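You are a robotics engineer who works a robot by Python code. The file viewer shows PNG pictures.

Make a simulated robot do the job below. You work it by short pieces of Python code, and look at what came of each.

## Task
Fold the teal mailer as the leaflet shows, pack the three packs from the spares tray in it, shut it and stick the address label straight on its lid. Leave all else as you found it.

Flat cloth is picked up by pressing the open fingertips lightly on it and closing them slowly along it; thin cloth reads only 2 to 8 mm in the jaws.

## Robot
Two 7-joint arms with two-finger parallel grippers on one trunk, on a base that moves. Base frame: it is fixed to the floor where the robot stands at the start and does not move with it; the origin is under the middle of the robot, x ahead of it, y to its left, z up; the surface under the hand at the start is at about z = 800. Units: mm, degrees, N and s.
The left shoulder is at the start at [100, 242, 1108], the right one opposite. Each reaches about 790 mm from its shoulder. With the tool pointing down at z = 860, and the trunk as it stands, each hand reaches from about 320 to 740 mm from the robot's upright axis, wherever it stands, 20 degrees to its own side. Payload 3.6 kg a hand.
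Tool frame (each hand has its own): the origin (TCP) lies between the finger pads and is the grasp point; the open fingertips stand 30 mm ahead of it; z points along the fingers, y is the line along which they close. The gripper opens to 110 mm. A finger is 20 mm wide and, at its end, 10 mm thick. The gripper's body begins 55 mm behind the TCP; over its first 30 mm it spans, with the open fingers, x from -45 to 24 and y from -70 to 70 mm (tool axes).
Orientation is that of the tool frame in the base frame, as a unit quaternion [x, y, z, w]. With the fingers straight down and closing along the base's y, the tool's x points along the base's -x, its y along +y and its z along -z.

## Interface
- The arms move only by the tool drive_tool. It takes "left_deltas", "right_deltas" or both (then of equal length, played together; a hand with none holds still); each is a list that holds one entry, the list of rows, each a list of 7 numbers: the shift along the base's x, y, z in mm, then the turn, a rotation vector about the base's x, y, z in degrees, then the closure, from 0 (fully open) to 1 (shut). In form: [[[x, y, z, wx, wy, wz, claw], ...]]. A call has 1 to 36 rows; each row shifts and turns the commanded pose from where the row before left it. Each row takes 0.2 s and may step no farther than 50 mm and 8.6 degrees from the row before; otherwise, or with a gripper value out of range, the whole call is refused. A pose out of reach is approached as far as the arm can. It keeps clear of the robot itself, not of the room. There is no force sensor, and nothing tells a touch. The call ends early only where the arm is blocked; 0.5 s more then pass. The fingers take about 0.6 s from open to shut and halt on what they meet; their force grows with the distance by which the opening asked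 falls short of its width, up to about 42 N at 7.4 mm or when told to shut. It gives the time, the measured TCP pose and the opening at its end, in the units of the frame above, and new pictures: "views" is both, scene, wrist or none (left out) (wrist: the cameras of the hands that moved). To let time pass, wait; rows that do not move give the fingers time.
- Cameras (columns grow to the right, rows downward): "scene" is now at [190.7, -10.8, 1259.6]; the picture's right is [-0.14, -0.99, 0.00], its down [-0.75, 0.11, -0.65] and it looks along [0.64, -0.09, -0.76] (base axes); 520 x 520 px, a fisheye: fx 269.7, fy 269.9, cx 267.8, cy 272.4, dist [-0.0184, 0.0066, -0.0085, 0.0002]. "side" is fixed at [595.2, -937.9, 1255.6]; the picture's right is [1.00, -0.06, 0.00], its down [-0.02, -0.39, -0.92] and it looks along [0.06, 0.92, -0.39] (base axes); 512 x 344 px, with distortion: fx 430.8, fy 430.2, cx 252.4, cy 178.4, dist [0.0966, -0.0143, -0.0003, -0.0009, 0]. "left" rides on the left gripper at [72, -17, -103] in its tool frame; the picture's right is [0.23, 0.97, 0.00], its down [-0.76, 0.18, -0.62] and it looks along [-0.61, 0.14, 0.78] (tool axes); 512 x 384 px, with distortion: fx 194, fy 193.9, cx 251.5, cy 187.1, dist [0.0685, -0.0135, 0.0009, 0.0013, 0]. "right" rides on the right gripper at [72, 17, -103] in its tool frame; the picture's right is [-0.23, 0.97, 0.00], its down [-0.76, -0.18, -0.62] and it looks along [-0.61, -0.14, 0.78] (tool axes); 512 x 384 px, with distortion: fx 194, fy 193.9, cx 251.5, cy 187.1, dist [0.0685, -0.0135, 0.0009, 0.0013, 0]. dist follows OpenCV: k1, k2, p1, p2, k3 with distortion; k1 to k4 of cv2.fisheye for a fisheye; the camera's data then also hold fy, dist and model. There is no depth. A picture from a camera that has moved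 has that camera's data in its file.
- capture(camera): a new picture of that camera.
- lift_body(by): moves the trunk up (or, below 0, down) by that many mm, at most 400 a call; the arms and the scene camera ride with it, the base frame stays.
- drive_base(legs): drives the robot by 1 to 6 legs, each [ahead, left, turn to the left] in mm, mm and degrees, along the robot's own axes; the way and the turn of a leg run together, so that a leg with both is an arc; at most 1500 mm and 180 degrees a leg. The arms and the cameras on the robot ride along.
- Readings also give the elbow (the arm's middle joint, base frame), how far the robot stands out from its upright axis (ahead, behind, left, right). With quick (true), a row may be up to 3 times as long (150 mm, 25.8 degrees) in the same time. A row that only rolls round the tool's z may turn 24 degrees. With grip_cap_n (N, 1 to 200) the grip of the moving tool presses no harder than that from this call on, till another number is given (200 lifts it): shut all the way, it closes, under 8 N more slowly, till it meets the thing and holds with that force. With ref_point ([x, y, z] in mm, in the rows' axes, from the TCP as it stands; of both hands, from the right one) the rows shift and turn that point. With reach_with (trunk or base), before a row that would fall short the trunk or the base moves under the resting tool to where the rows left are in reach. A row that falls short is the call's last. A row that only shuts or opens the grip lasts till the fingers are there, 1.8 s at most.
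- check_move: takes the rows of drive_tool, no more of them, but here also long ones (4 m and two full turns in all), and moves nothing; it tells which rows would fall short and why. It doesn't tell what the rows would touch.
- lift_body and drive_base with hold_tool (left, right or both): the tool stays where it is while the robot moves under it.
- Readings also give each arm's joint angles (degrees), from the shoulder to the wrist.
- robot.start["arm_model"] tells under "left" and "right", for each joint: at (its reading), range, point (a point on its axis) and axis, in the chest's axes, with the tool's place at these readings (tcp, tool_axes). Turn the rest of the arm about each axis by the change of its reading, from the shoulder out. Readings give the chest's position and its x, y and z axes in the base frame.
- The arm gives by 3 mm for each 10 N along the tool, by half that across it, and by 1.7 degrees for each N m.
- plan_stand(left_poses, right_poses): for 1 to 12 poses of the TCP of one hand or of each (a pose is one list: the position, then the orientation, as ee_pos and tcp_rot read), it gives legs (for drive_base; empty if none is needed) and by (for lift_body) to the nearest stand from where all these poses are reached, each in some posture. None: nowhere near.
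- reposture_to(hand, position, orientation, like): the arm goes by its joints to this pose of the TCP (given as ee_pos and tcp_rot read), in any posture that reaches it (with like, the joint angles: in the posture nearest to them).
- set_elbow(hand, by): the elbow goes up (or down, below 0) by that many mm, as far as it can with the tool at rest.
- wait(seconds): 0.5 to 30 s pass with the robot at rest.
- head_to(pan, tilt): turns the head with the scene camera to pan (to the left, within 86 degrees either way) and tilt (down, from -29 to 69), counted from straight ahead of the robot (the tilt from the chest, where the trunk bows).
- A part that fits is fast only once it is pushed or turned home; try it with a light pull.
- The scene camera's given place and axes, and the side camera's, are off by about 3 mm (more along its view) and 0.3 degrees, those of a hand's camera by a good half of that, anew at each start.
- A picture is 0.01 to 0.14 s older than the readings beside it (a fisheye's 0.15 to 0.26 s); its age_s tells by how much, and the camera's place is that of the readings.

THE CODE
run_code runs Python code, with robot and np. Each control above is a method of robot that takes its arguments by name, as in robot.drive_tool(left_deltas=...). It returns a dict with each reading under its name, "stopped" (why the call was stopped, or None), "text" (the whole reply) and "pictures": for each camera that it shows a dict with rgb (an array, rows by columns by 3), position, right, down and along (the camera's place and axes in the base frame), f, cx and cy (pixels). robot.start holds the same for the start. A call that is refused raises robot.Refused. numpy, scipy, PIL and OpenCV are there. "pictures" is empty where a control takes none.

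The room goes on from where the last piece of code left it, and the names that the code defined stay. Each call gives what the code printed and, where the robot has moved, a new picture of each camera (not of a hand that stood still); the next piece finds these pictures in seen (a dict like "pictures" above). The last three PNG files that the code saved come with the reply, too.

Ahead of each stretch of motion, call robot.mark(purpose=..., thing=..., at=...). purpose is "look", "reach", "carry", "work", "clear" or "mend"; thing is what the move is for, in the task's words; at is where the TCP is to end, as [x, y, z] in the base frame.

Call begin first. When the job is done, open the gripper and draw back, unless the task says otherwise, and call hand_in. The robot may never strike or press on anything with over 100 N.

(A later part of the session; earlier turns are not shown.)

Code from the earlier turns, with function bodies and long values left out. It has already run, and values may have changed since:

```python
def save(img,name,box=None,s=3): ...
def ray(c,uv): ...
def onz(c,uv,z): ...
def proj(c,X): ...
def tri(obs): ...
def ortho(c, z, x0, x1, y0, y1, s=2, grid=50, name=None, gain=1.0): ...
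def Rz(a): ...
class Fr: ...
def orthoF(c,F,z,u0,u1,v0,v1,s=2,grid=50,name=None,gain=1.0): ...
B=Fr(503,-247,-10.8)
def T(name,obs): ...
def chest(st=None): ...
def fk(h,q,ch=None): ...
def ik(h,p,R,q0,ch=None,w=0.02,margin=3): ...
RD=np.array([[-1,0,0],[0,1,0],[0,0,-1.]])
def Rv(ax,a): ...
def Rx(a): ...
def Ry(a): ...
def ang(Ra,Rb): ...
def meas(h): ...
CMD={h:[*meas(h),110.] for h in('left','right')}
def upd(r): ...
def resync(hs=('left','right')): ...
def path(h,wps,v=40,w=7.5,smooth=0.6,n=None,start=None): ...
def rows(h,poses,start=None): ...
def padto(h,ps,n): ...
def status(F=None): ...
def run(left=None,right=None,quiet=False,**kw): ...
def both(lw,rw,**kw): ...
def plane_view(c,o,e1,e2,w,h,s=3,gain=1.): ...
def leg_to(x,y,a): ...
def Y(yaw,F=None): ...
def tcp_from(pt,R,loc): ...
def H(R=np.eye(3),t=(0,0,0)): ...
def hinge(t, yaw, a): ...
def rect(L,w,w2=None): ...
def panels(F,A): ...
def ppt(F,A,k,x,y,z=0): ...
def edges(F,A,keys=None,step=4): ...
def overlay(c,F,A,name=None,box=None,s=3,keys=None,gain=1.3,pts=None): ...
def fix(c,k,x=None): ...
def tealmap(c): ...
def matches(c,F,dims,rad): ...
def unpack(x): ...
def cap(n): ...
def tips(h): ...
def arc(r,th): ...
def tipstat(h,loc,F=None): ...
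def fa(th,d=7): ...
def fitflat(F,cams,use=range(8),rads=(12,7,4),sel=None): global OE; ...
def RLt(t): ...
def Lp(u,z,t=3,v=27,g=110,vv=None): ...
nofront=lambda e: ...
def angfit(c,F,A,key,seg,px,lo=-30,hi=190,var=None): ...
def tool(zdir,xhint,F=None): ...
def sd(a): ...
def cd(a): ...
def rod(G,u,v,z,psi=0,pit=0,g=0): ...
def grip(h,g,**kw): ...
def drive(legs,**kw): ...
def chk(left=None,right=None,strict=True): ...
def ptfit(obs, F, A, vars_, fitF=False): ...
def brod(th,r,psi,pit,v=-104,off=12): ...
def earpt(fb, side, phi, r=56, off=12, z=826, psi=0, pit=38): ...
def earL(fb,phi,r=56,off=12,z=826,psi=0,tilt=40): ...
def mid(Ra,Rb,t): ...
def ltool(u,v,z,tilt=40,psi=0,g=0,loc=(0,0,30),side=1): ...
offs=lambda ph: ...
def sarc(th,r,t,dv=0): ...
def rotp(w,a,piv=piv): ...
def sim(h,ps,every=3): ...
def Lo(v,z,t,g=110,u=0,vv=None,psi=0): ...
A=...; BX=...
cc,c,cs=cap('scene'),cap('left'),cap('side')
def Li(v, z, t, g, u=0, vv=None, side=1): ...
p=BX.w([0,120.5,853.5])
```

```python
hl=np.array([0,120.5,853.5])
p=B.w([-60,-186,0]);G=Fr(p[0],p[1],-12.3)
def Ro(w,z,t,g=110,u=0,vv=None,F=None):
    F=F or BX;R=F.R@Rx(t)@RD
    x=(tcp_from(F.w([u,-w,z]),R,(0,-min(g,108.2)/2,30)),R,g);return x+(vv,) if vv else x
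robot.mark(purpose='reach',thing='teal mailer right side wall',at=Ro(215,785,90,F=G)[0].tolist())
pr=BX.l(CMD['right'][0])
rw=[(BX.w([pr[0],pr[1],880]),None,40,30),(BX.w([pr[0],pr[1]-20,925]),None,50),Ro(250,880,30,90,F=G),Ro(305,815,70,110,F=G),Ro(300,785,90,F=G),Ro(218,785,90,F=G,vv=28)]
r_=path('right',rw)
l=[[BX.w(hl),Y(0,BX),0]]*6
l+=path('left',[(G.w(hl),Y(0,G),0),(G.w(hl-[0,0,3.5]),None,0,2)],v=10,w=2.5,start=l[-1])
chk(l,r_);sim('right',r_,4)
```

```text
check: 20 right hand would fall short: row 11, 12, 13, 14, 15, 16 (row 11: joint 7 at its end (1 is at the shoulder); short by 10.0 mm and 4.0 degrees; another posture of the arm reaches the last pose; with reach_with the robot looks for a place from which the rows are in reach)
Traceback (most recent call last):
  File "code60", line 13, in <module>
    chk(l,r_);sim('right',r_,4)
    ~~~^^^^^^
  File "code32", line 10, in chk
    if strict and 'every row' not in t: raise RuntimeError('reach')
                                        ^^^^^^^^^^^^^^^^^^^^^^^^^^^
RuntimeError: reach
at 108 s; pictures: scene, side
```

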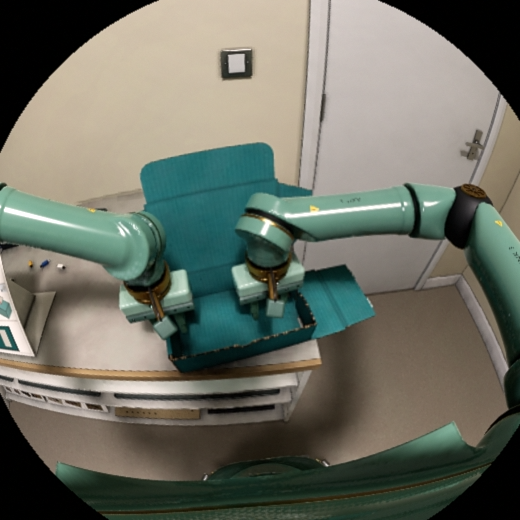

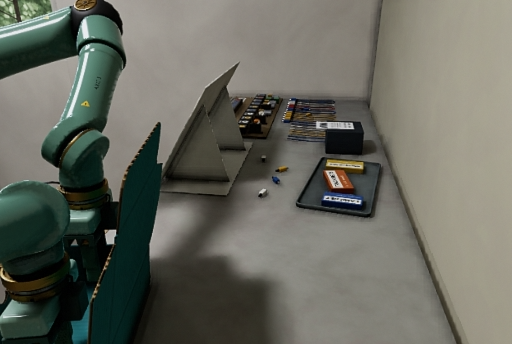

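```python
def Ro(w,z,t,g=110,u=0,vv=None,F=None,flip=False,psi=0):
    F=F or BX;R=F.R@Rz(-psi)@Rx(t)@(Rz(-180) if flip else np.eye(3))@RD
    x=(tcp_from(F.w([u,-w,z]),R,(0,(1 if flip else -1)*min(g,108.2)/2,30)),R,g);return x+(vv,) if vv else x
head=[(BX.w([pr[0],pr[1],880]),None,40,30),(BX.w([pr[0],pr[1]-20,925]),None,50)]
for T_ in(55,65,75):
    rw=head+[Ro(250,880,30,90,F=G),Ro(298,815,T_,110,F=G),Ro(285,783,T_,F=G),Ro(262,785,T_,F=G),Ro(213,812,T_,F=G),Ro(170,860,T_,F=G),Ro(124,901,T_+8,F=G),Ro(98,902,T_+8,F=G)]
    r_=path('right',rw);print(T_);chk(right=r_,strict=False);sim('right',r_,5)
rw=head+[Ro(250,880,30,90,F=G),Ro(305,815,70,110,F=G),Ro(300,785,90,F=G),Ro(218,785,90,F=G),Ro(180,842,90,F=G),Ro(126,861,100,F=G)]
sim('right',path('right',rw),4)
```

```text
55
check: 19 right hand would fall short: row 11, 12 (row 11: joint 7 at its end (1 is at the shoulder); short by 15.0 mm and 4.0 degrees; another posture of the arm reaches the last pose; with reach_with the robot looks for a place from which the rows are in reach)
0 [  99.   21. -100.  103. -125.   96. -138.] 0.0 elbow [-148. -545. 1080.] wrist [ -80. -269. 1026.]
5 [ 102.   44.  -88.  113. -112.   94. -145.] 0.0 elbow [-203. -652. 1103.] wrist [ -70. -395. 1111.]
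10 [  55.   66.  -47.  108.  -90.   76. -169.] 17.4 elbow [-338. -734. 1011.] wrist [ -84. -595. 1018.]
15 [  58.   53.  -47.  110.  -93.   73. -160.] 0.0 elbow [-290. -692.  973.] wrist [ -69. -512. 1022.]
18 [  61.   43.  -47.  112.  -95.   69. -149.] 0.0 elbow [-255. -657.  960.] wrist [ -67. -455. 1050.]
65
check: 21 right hand would fall short: row 12, 13, 14 (row 12: joint 7 at its end (1 is at the shoulder); short by 17.0 mm and 7.0 degrees; another posture of the arm reaches the last pose; with reach_with the robot looks for a place from which the rows are in reach)
0 [  99.   21. -100.  103. -125.   96. -138.] 0.0 elbow [-148. -545. 1079.] wrist [ -80. -269. 1025.]
5 [ 103.   42.  -89.  112. -113.   94. -145.] 0.0 elbow [-198. -646. 1106.] wrist [ -71. -386. 1112.]
10 [  61.   66.  -51.  108.  -90.   78. -169.] 7.7 elbow [-325. -732. 1019.] wrist [ -77. -584. 1035.]
15 [  38.   55.  -31.  108.  -90.   72. -169.] 27.3 elbow [-347. -705.  944.] wrist [ -90. -574.  966.]
20 [  49.   40.  -33.  111.  -92.   71. -159.] 0.0 elbow [-283. -643.  916.] wrist [ -68. -478. 1018.]
75
check: 22 right hand would fall short: row 12, 13, 14, 15 (row 12: joint 7 at its end (1 is at the shoulder); short by 18.0 mm and 8.0 degrees; another posture of the arm reaches the last pose; with reach_with the robot looks for a place from which the rows are in reach)
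0 [  99.   21. -100.  103. -125.   96. -138.] 0.0 elbow [-148. -545. 1079.] wrist [ -80. -269. 1025.]
5 [ 103.   43.  -88.  112. -113.   94. -145.] 0.0 elbow [-201. -649. 1104.] wrist [ -70. -391. 1111.]
10 [  59.   65.  -48.  108.  -90.   79. -169.] 8.4 elbow [-327. -730. 1014.] wrist [ -77. -585. 1035.]
15 [  24.   53.  -15.  107.  -90.   75. -169.] 59.8 elbow [-385. -700.  919.] wrist [-110. -615.  945.]
20 [  38.   35.  -21.  108.  -90.   78. -169.] 2.0 elbow [-314. -625.  878.] wrist [ -70. -509.  983.]
21 [  38.   33.  -22.  108.  -91.   77. -168.] 0.0 elbow [-308. -616.  875.] wrist [ -68. -496.  983.]
0 [  99.   21. -100.  103. -125.   96. -138.] 0.0 elbow [-148. -545. 1080.] wrist [ -80. -269. 1026.]
4 [ 105.   36.  -91.  111. -115.   98. -144.] 0.0 elbow [-179. -618. 1116.] wrist [ -73. -349. 1114.]
8 [  89.   64.  -79.  111.  -92.   77. -160.] 0.0 elbow [-290. -725. 1072.] wrist [ -69. -538. 1073.]
12 [  28.   60.  -16.  108.  -90.   79. -169.] 50.3 elbow [-379. -722.  955.] wrist [-106. -633.  989.]
16 [  15.   42.   -1.  104.  -90.   80. -169.] 86.6 elbow [-411. -663.  873.] wrist [-125. -635.  910.]
20 [  23.   29.   -8.  108.  -90.   78. -169.] 46.7 elbow [-372. -605.  840.] wrist [-101. -543.  922.]
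21 [  23.   26.   -8.  108.  -90.   78. -169.] 46.6 elbow [-371. -591.  833.] wrist [-101. -530.  917.]
at 108 s; pictures: scene, side
```

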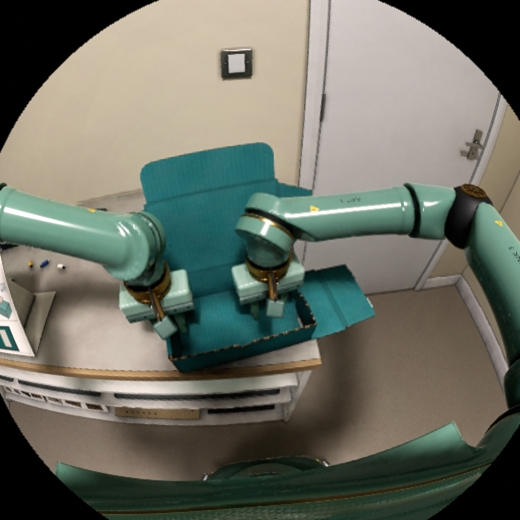

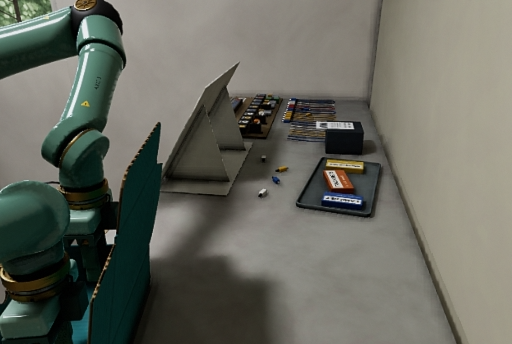

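```python
U1=-25
def RT(t,yaw,F): return F.R@Rx(t)@Rz(yaw)@RD
rw=[(BX.w([pr[0],pr[1],880]),Y(-10,BX),40,30),(BX.w([pr[0]-5,pr[1]-25,928]),Y(-35,BX),50),(G.w([-25,-210,935]),RT(25,-85,G),80),(G.w([U1,-310,890]),RT(60,-140,G),110),Ro(305,787,90,F=G,u=U1,flip=True),Ro(218,785,90,F=G,vv=28,u=U1,flip=True)]
r_=path('right',rw,w=8.2,smooth=0.5)
l=[[BX.w(hl),Y(0,BX),0]]*8
l+=path('left',[(G.w(hl),Y(0,G),0),(G.w(hl-[0,0,3.5]),None,0,2)],v=8,w=1.6,start=l[-1])
rw2=[Ro(w,z,t,F=G,u=U1,flip=True) for w,z,t in((212,803,90),(200,822,90),(180,842,90),(158,853,93),(138,859,97),(127,861,100))]
r2=path('right',rw2,v=18,smooth=0.4,start=r_[-1])
chk(l,r_+r2);sim('right',r_+r2,5)
robot.mark(purpose='reach',thing='teal mailer right side wall',at=rw[-1][0].tolist())
run(l,r_)
BX=G;A.update(l=88,l1=90,l2=92,f=88,b=89,bl=90,fl=90)
overlay(cap('scene'),BX,A,'b.png',(130,230,430,390),4);overlay(cap('right'),BX,A,'a.png',(60,0,460,260),2.5);
```

```text
check: 40 every row is in reach
0 [  99.   22.  -99.  103. -125.   96. -135.] 0.0 elbow [-148. -546. 1079.] wrist [ -80. -269. 1027.]
5 [ 105.   28.  -90.  108. -122.  109. -107.] 0.0 elbow [-160. -581. 1114.] wrist [ -80. -303. 1117.]
10 [  93.   47.  -76.  115. -116.  102.  -80.] 0.0 elbow [-216. -665. 1072.] wrist [ -78. -414. 1115.]
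15 [  77.   63.  -63.  115. -100.   88.  -59.] 0.0 elbow [-294. -723. 1046.] wrist [ -83. -528. 1080.]
20 [ 60.  74. -58. 104. -69.  75. -56.] 0.0 elbow [-357. -749. 1040.] wrist [ -91. -641. 1001.]
25 [ 50.  68. -59.  85. -47.  88. -58.] 0.0 elbow [-355. -738. 1003.] wrist [ -90. -698.  892.]
30 [ 45.  61. -60.  87. -37.  79. -48.] 0.0 elbow [-344. -717.  966.] wrist [ -97. -636.  839.]
35 [ 48.  62. -59.  99. -34.  67. -37.] 0.0 elbow [-340. -721.  977.] wrist [ -96. -593.  888.]
39 [ 46.  54. -57. 100. -28.  62. -38.] 0.0 elbow [-327. -696.  944.] wrist [ -94. -538.  876.]
left tcp(F) [-57.1 -68.  853.9] meas-cmd(F) [-0.2 -2.5  3.9] rot err [ 0.1 -0.3  0. ] gap 8.8 q [ 121   30 -126  107  118  -72   89] elb [-172.  165. 1180.]
right tcp(F) [ -92.8 -432.   839. ] meas-cmd(F) [-1.3  1.2 -0.1] rot err [ 0.2 -0.1  0. ] gap 110.1 q [ 42  59 -57  88 -39  77 -46] elb [-348. -711.  957.]
t 114.9 base [-75.2, -353.8, -10.9] chest [4.3, -369.4, 1111.6] stopped None
at 115 s; pictures: scene, right, left, side, b.png, a.png
```

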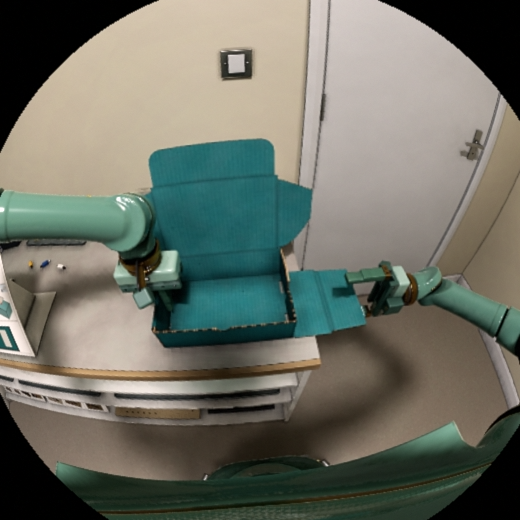

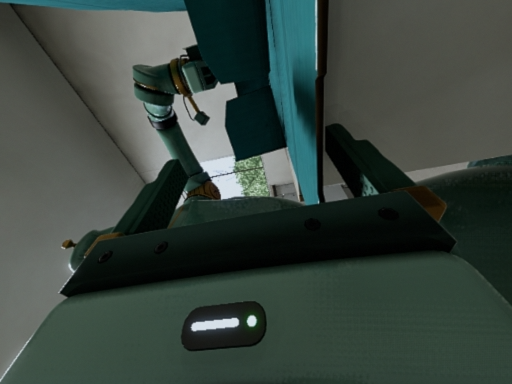

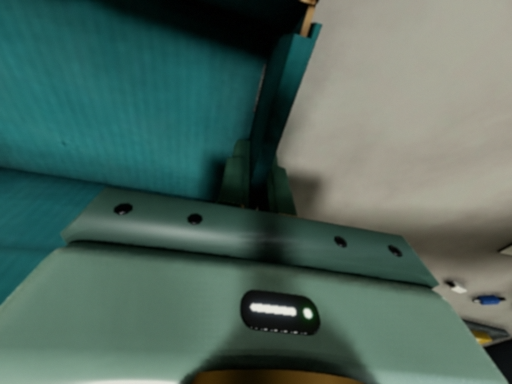

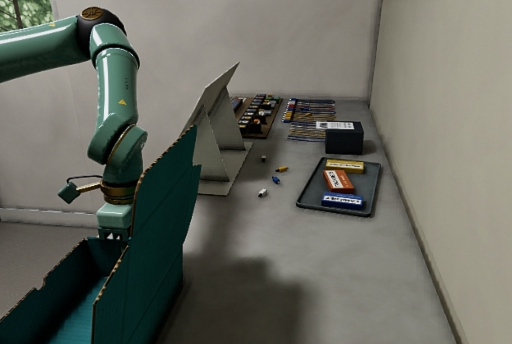

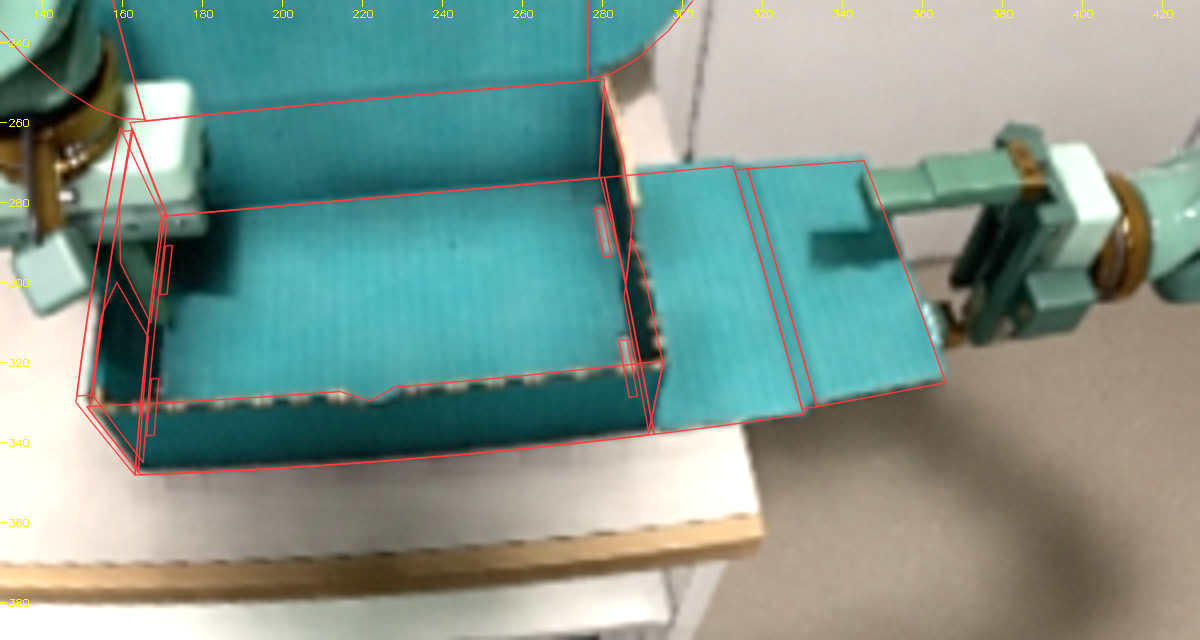

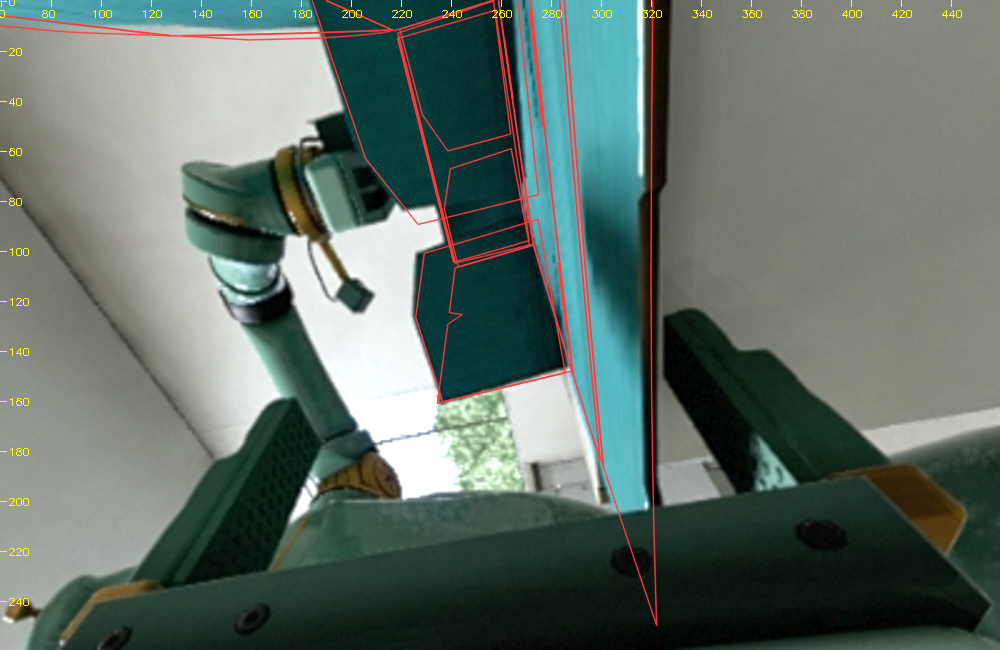

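```python
p=BX.w([0.5,-1.5,0]);BX=Fr(p[0],p[1],BX.a)
rw2=[Ro(w,z,t,u=U1,flip=True) for w,z,t in((214,803,90),(202,822,90),(181,842,90),(158,853,93),(139,859,97),(127.5,861,100))]
r2=path('right',rw2,v=18,smooth=0.4);chk(right=r2)
robot.mark(purpose='work',thing='teal mailer right side wall',at=rw2[-1][0].tolist())
run(right=r2);tipstat('right',(0,54.1,30))
A.update(r=89,r1=0,r2=0)
overlay(cap('scene'),BX,A,'b.png',(200,200,430,370),5);overlay(cap('right'),BX,A,'a.png',(60,0,460,260),2.5,gain=1.8);
```

```text
check: 8 every row is in reach
left tcp(F) [-56.9 -65.2 854.6] meas-cmd(F) [-0.   0.3  4.6] rot err [ 0.5 -0.4  0.1] gap 8.8 q [ 121   30 -126  107  118  -72   89] elb [-171.  160. 1184.]
right tcp(F) [ -90.5 -353.7  908.6] meas-cmd(F) [-1.6 -0.5 -0.5] rot err [-0.2  0.  -0.3] gap 109.5 q [ 44  54 -55 100 -30  62 -37] elb [-329. -696.  943.]
t 117.0 base [-75.1, -353.8, -10.9] chest [4.4, -369.2, 1111.7] stopped None
tip meas [ -26.4 -128.2  860.4] cmd [ -25.  -127.5  861. ]
at 117 s; pictures: scene, right, side, b.png, a.png
```

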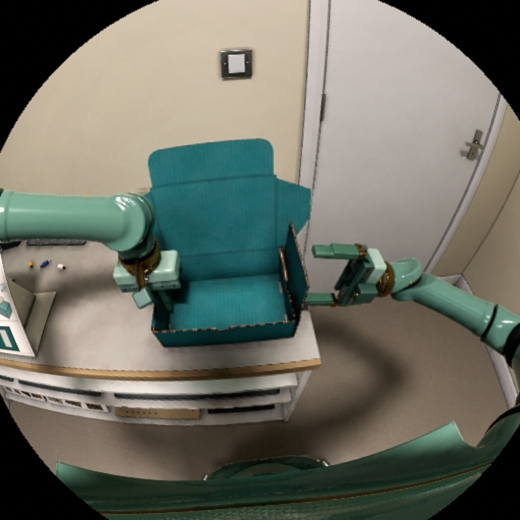

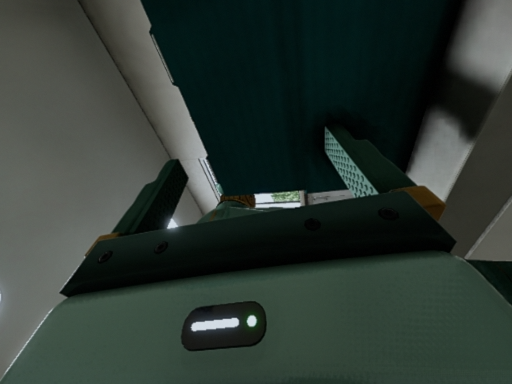

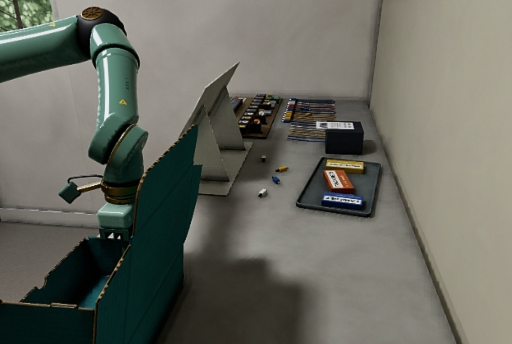

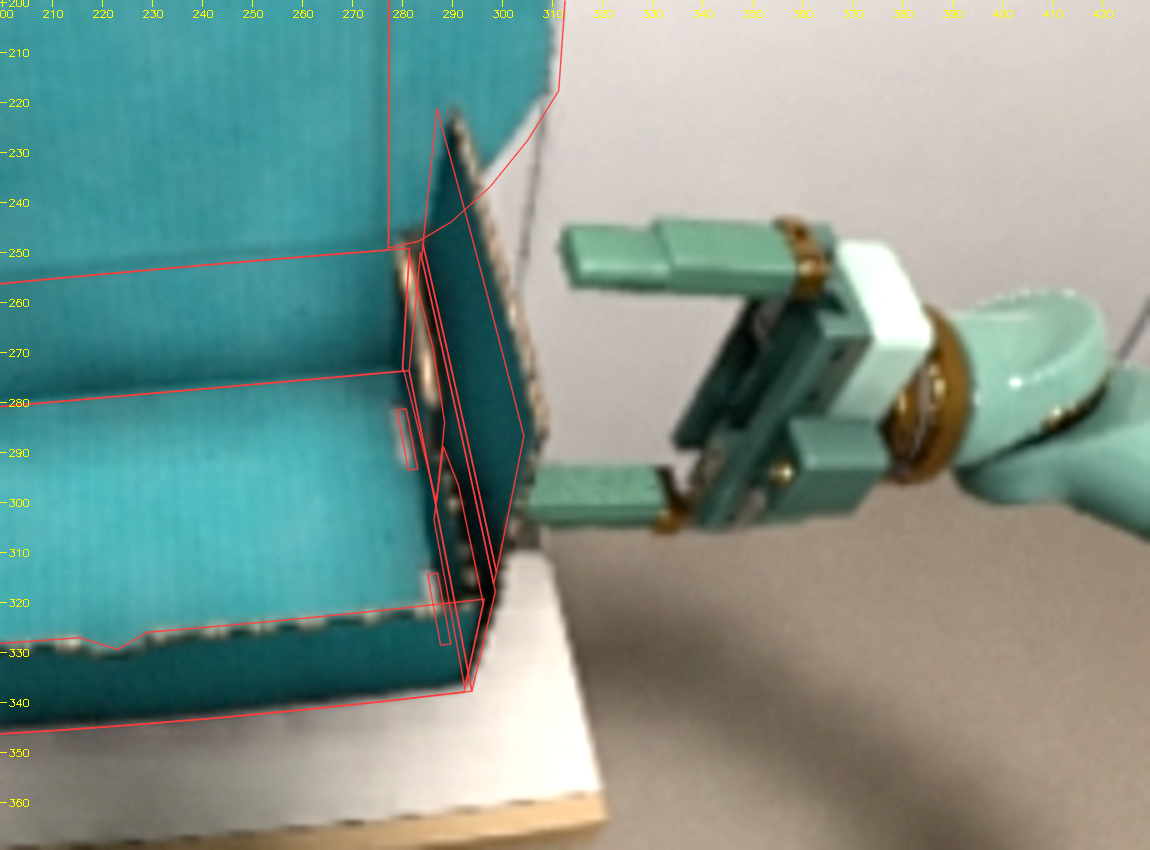

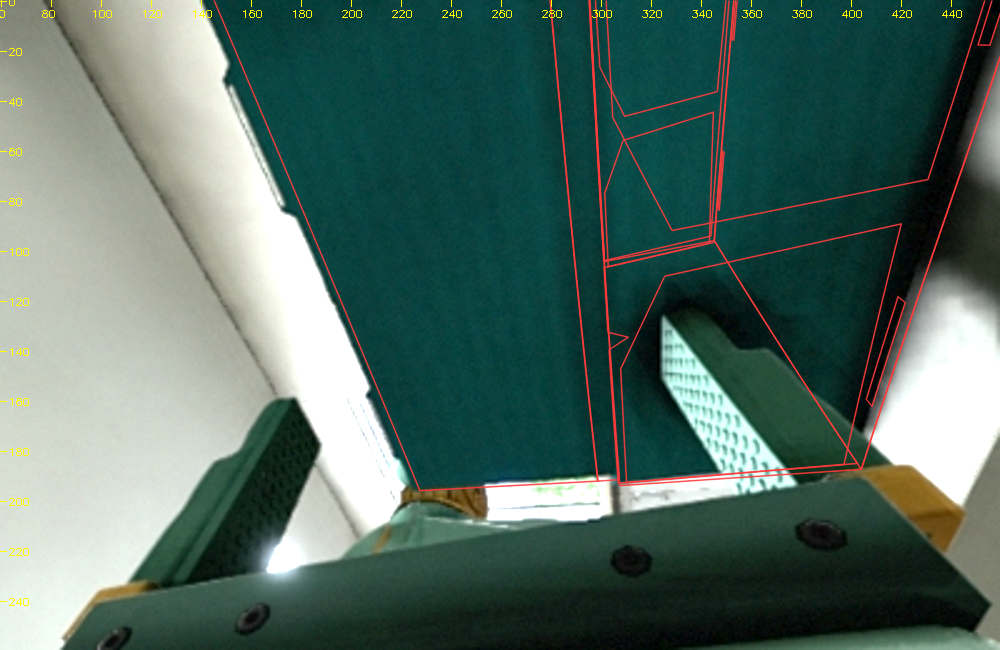

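```python
def Rf(w,z,t,g,vv=None): return Ro(w,z,t,g,U1,vv,flip=True)
rw=[Rf(126.5,861,100,74),Rf(125.5,861,88,70),Rf(125,861,75,66),Rf(125,861,55,60),Rf(125,861,35,55),Rf(125,861,18,53),Rf(125,858,4,52)]
r_=[list(Rf(127,861,100,92))]+path('right',rw,w=7.5,smooth=0.3,start=Rf(127,861,100,92));chk(right=r_)
robot.mark(purpose='work',thing='teal mailer right inner wall',at=rw[-1][0].tolist())
run(right=r_);tipstat('right',(0,26,30))
A.update(r=89,r1=56,r2=56)
overlay(cap('scene'),BX,A,'b.png',(200,200,380,370),6);overlay(cap('right'),BX,A,'a.png',(100,0,460,260),2.8,gain=1.6);
```

```text
check: 15 every row is in reach
left tcp(F) [-56.9 -65.2 854.6] meas-cmd(F) [-0.   0.3  4.6] rot err [ 0.3 -0.6  0.1] gap 8.8 q [ 122   30 -126  107  118  -72   89] elb [-171.  162. 1180.]
right tcp(F) [ -89.2 -287.9  891.7] meas-cmd(F) [-2.1  0.1  2. ] rot err [ 0.2 -0.2 -0.4] gap 51.8 q [ 113   27 -107  110 -109   84   58] elb [-159. -573. 1154.]
t 120.4 base [-75.2, -353.8, -10.9] chest [4.5, -369.0, 1111.5] stopped None
tip meas [ -27.1 -124.9  859.9] cmd [ -25. -125.  858.]
at 120 s; pictures: scene, right, side, b.png, a.png
```

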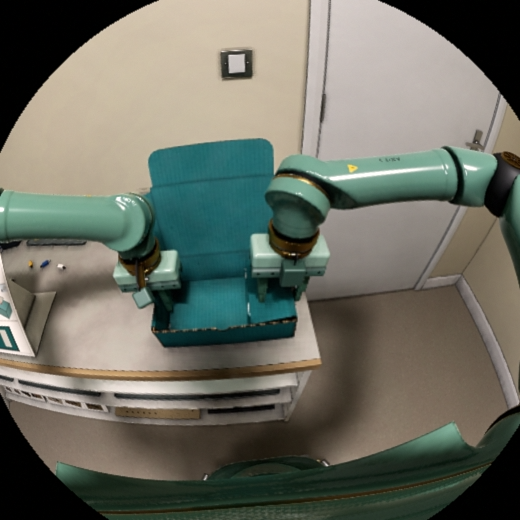

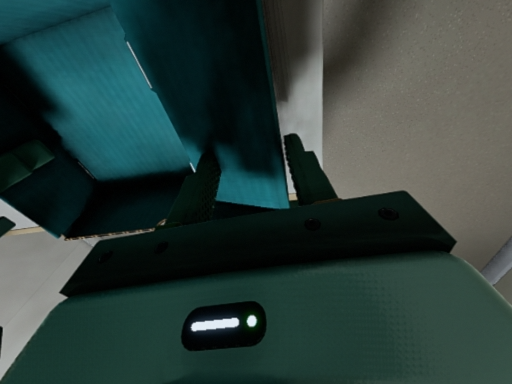

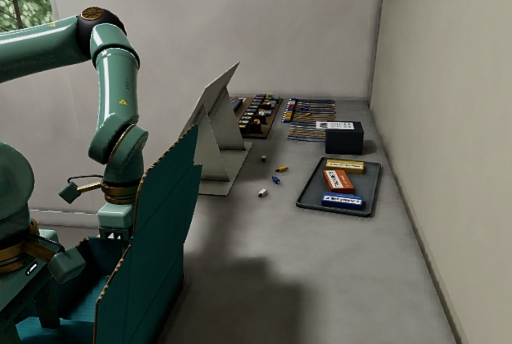

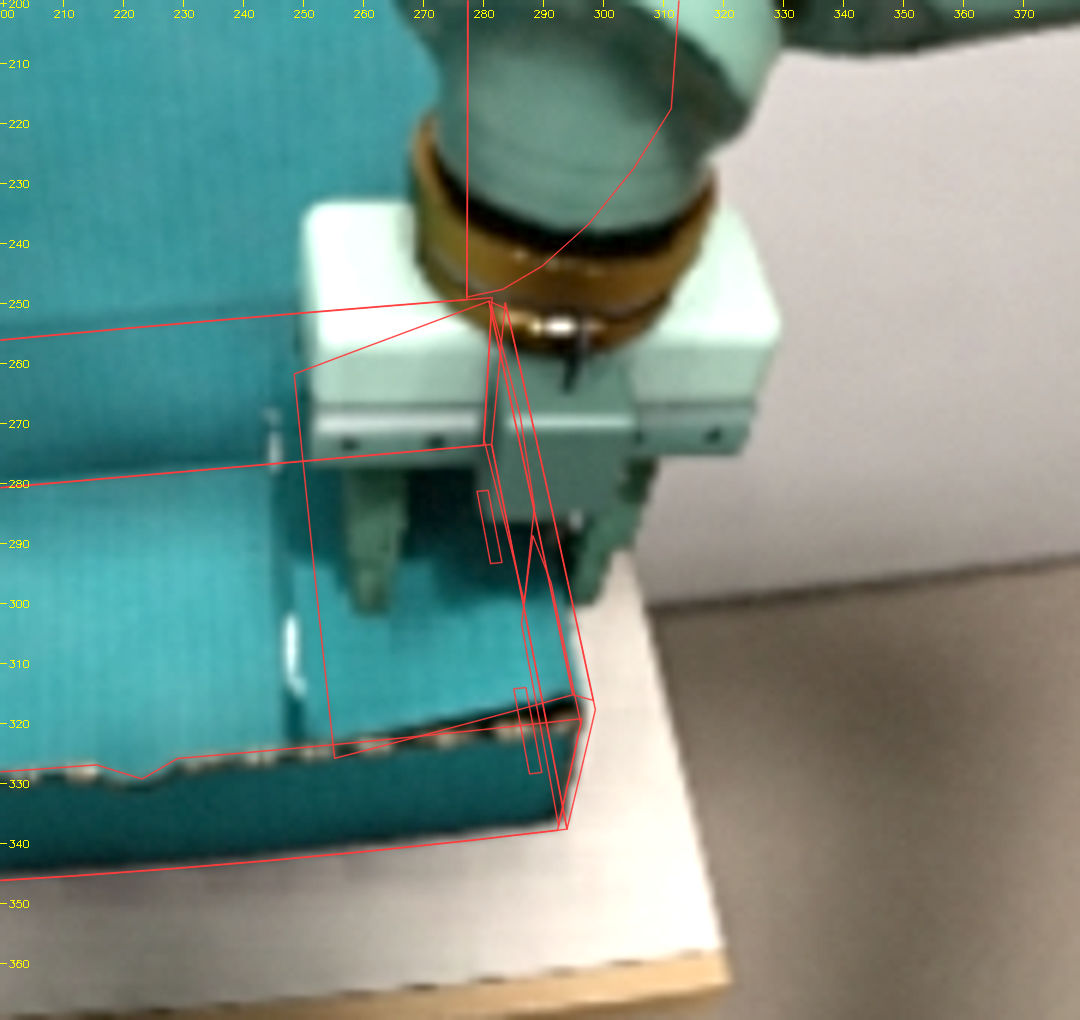

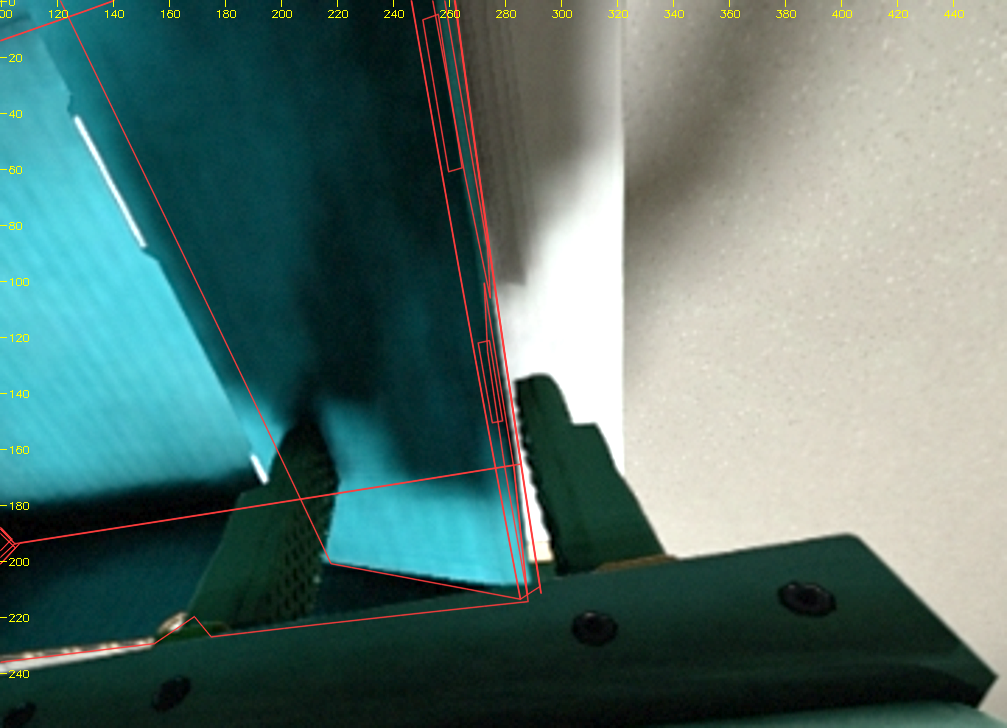

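```python
rw=[Rf(124.5,847,2,50),Rf(124.5,837,0,45),Rf(124.5,829,0,37),Rf(124.5,824,0,29)]
r_=path('right',rw,v=6,w=6,smooth=0.25)
Rv_=rw[-1][1]
r_+=[[BX.w([U1,-113,854.5]),Rv_,22],[BX.w([U1,-116.5,856]),Rv_,15],[BX.w([U1,-119,857.5]),Rv_,8],[BX.w([U1,-119,857.5]),Rv_,0],[BX.w([U1,-119,857.5]),Rv_,0]]
chk(right=r_)
robot.mark(purpose='work',thing='teal mailer right inner wall',at=r_[-1][0].tolist())
run(right=r_,grip_cap_n=30)
overlay(cap('right'),BX,None,'a.png',(160,0,360,230),4.5,gain=2);overlay(cap('left'),BX,None,'b.png',(0,0,200,200),4,gain=2.2);
```

```text
check: 12 every row is in reach
left tcp(F) [-57.2 -68.  856.2] meas-cmd(F) [-0.3 -2.5  6.2] rot err [ 0.  -0.5 -0.1] gap 8.8 q [ 121   30 -125  107  118  -72   89] elb [-173.  159. 1180.]
right tcp(F) [ -87.4 -302.7  858.6] meas-cmd(F) [0.2 3.1 1.1] rot err [ 1.2 -0.2  0.2] gap 17.7 q [ 111   27 -111  110 -113   84   58] elb [-158. -573. 1141.]
t 123.4 base [-75.2, -353.9, -11.0] chest [4.2, -369.1, 1111.6] stopped None
at 123 s; pictures: scene, right, side, a.png, b.png
```

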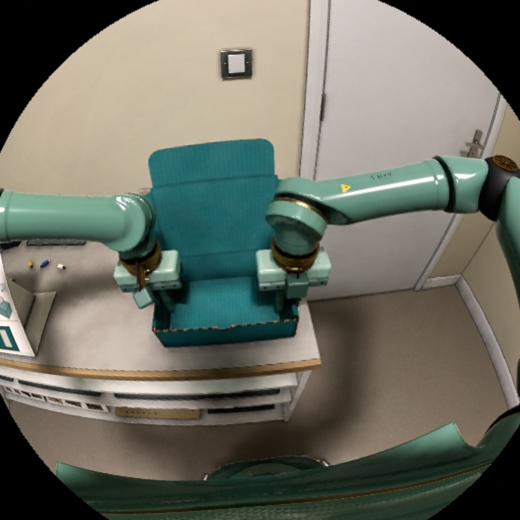

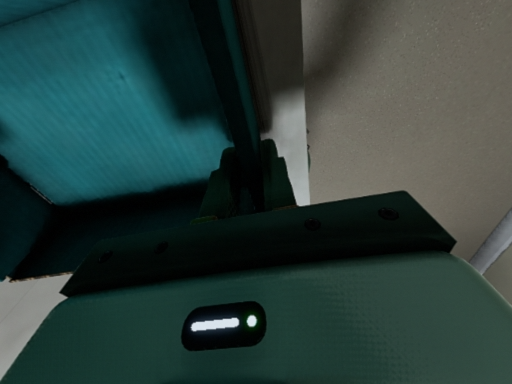

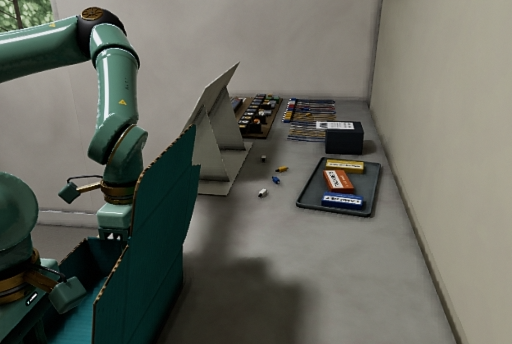

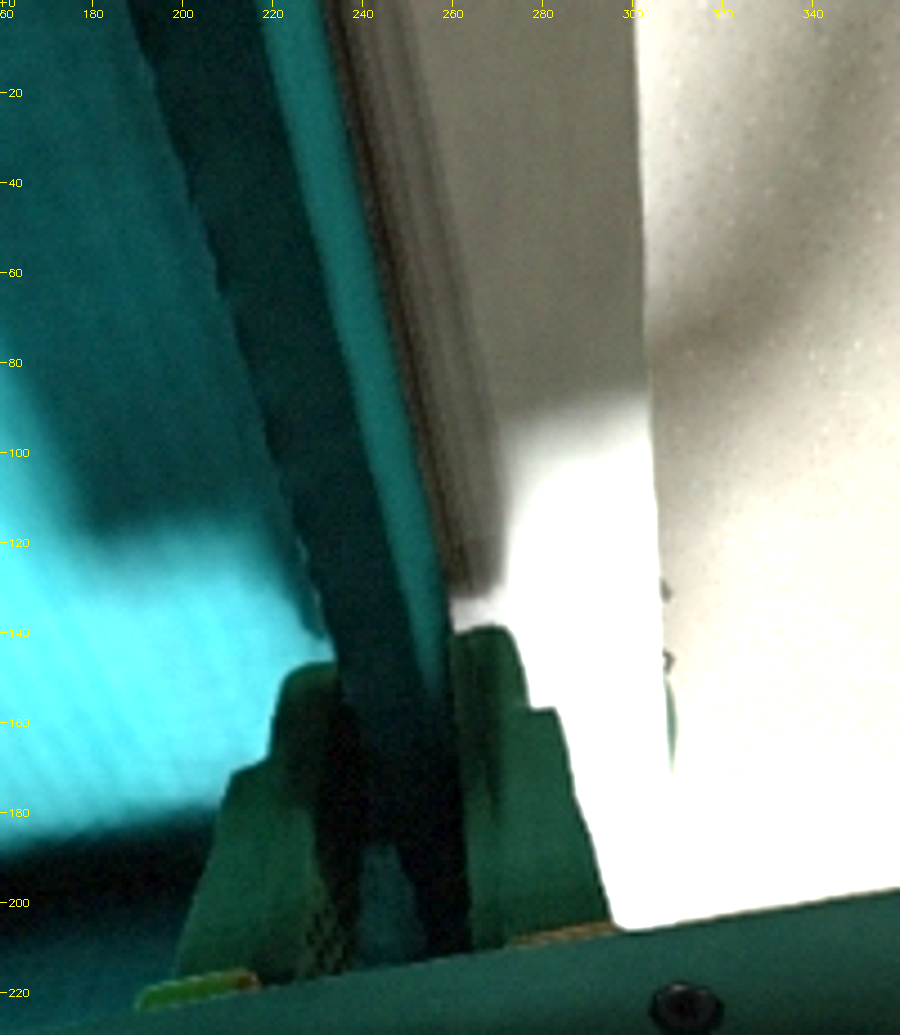

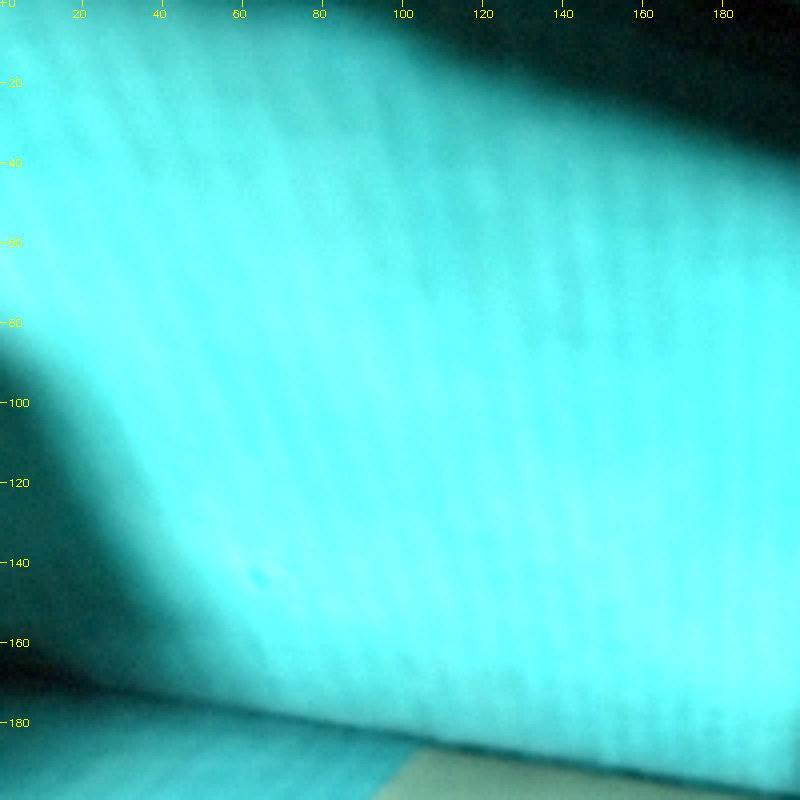

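```python
robot.mark(purpose='work',thing='teal mailer right inner wall',at=BX.w([U1,-119,859.5]).tolist())
run(right=[[BX.w([U1,-119,859.5]),Rv_,0]]*4,grip_cap_n=200)
overlay(cap('right'),BX,None,'a.png',(160,0,360,230),4,gain=2);
```

```text
left tcp(F) [-57.  -67.6 856.2] meas-cmd(F) [-0.2 -2.   6.2] rot err [ 0.  -0.5 -0.1] gap 8.8 q [ 121   30 -125  107  118  -72   89] elb [-174.  160. 1180.]
right tcp(F) [ -87.6 -307.2  858.9] meas-cmd(F) [ 0.  -1.3 -0.6] rot err [-0.2 -0.1  0.1] gap 8.2 q [ 112   26 -111  110 -113   85   58] elb [-158. -571. 1143.]
t 124.4 base [-75.2, -353.8, -10.9] chest [4.4, -369.5, 1111.5] stopped None
at 124 s; pictures: scene, right, side, a.png
```

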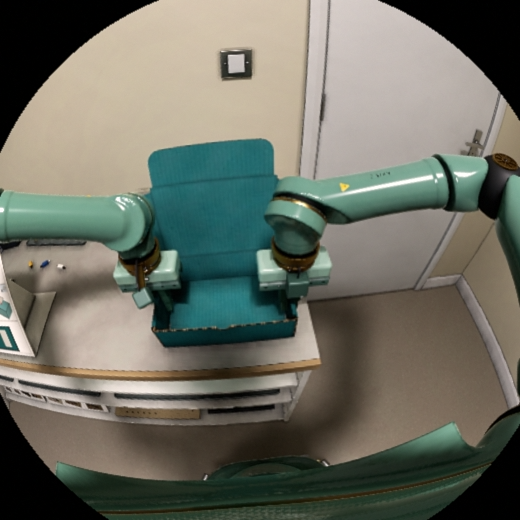

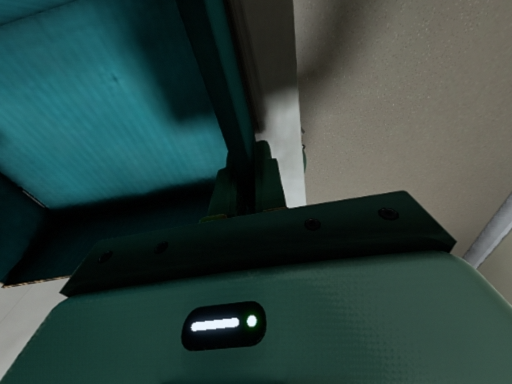

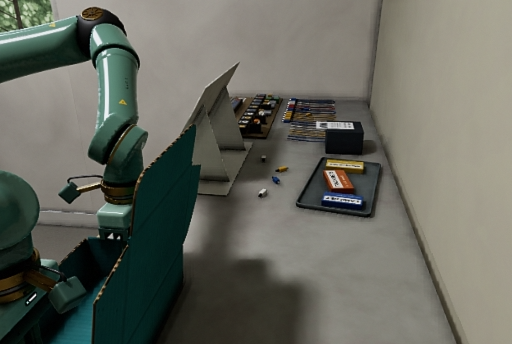

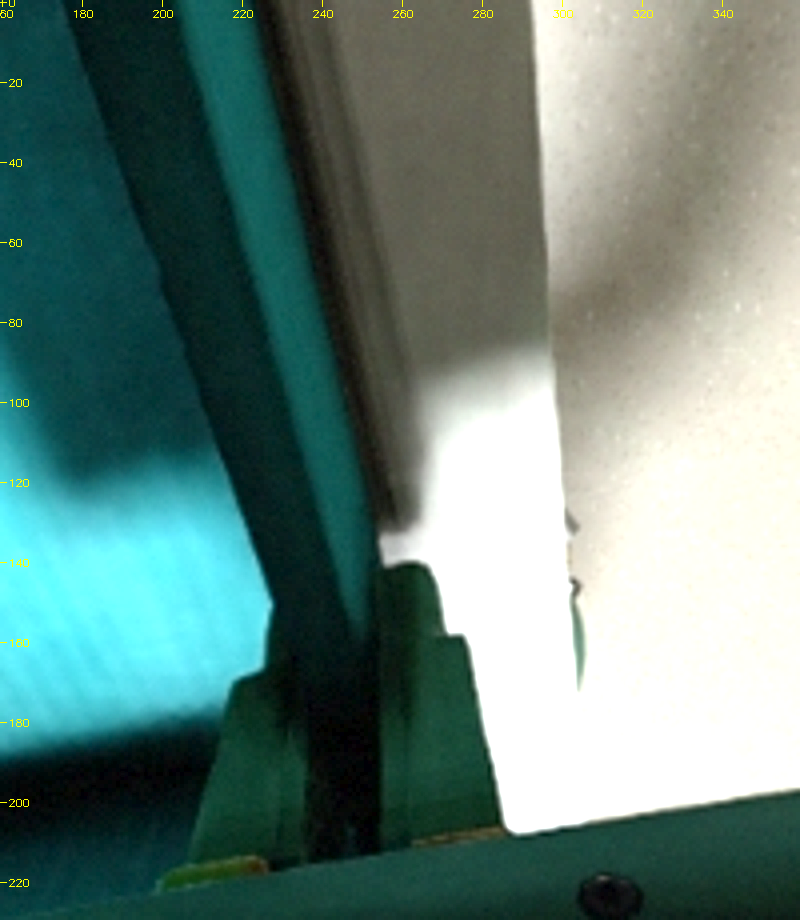

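```python
p=BX.w([U1,-120,855])
robot.mark(purpose='work',thing='teal mailer right inner wall',at=p.tolist())
run(right=[[p,Rv_,0],[p,Rv_,0],[p,Rv_,34]])
overlay(cap('right'),BX,None,'a.png',(160,0,360,230),3.5,gain=2)
overlay(cc,BX,None,'b.png',(0,195,120,275),9,gain=1.0)
overlay(cap('side'),BX,None,'c.png',(285,110,395,225),9,gain=1.2);
```

```text
left tcp(F) [-57.1 -67.5 856.2] meas-cmd(F) [-0.2 -1.9  6.2] rot err [ 0.  -0.5 -0.1] gap 8.8 q [ 121   30 -125  107  118  -72   89] elb [-174.  160. 1180.]
right tcp(F) [ -88.2 -306.   855.4] meas-cmd(F) [-0.6  0.9  0.4] rot err [-0.2 -0.1  0.1] gap 34.5 q [ 111   26 -111  110 -113   84   59] elb [-158. -572. 1139.]
t 125.3 base [-75.1, -353.8, -10.9] chest [4.5, -369.3, 1111.3] stopped None
at 125 s; pictures: scene, right, side, a.png, b.png, c.png
```

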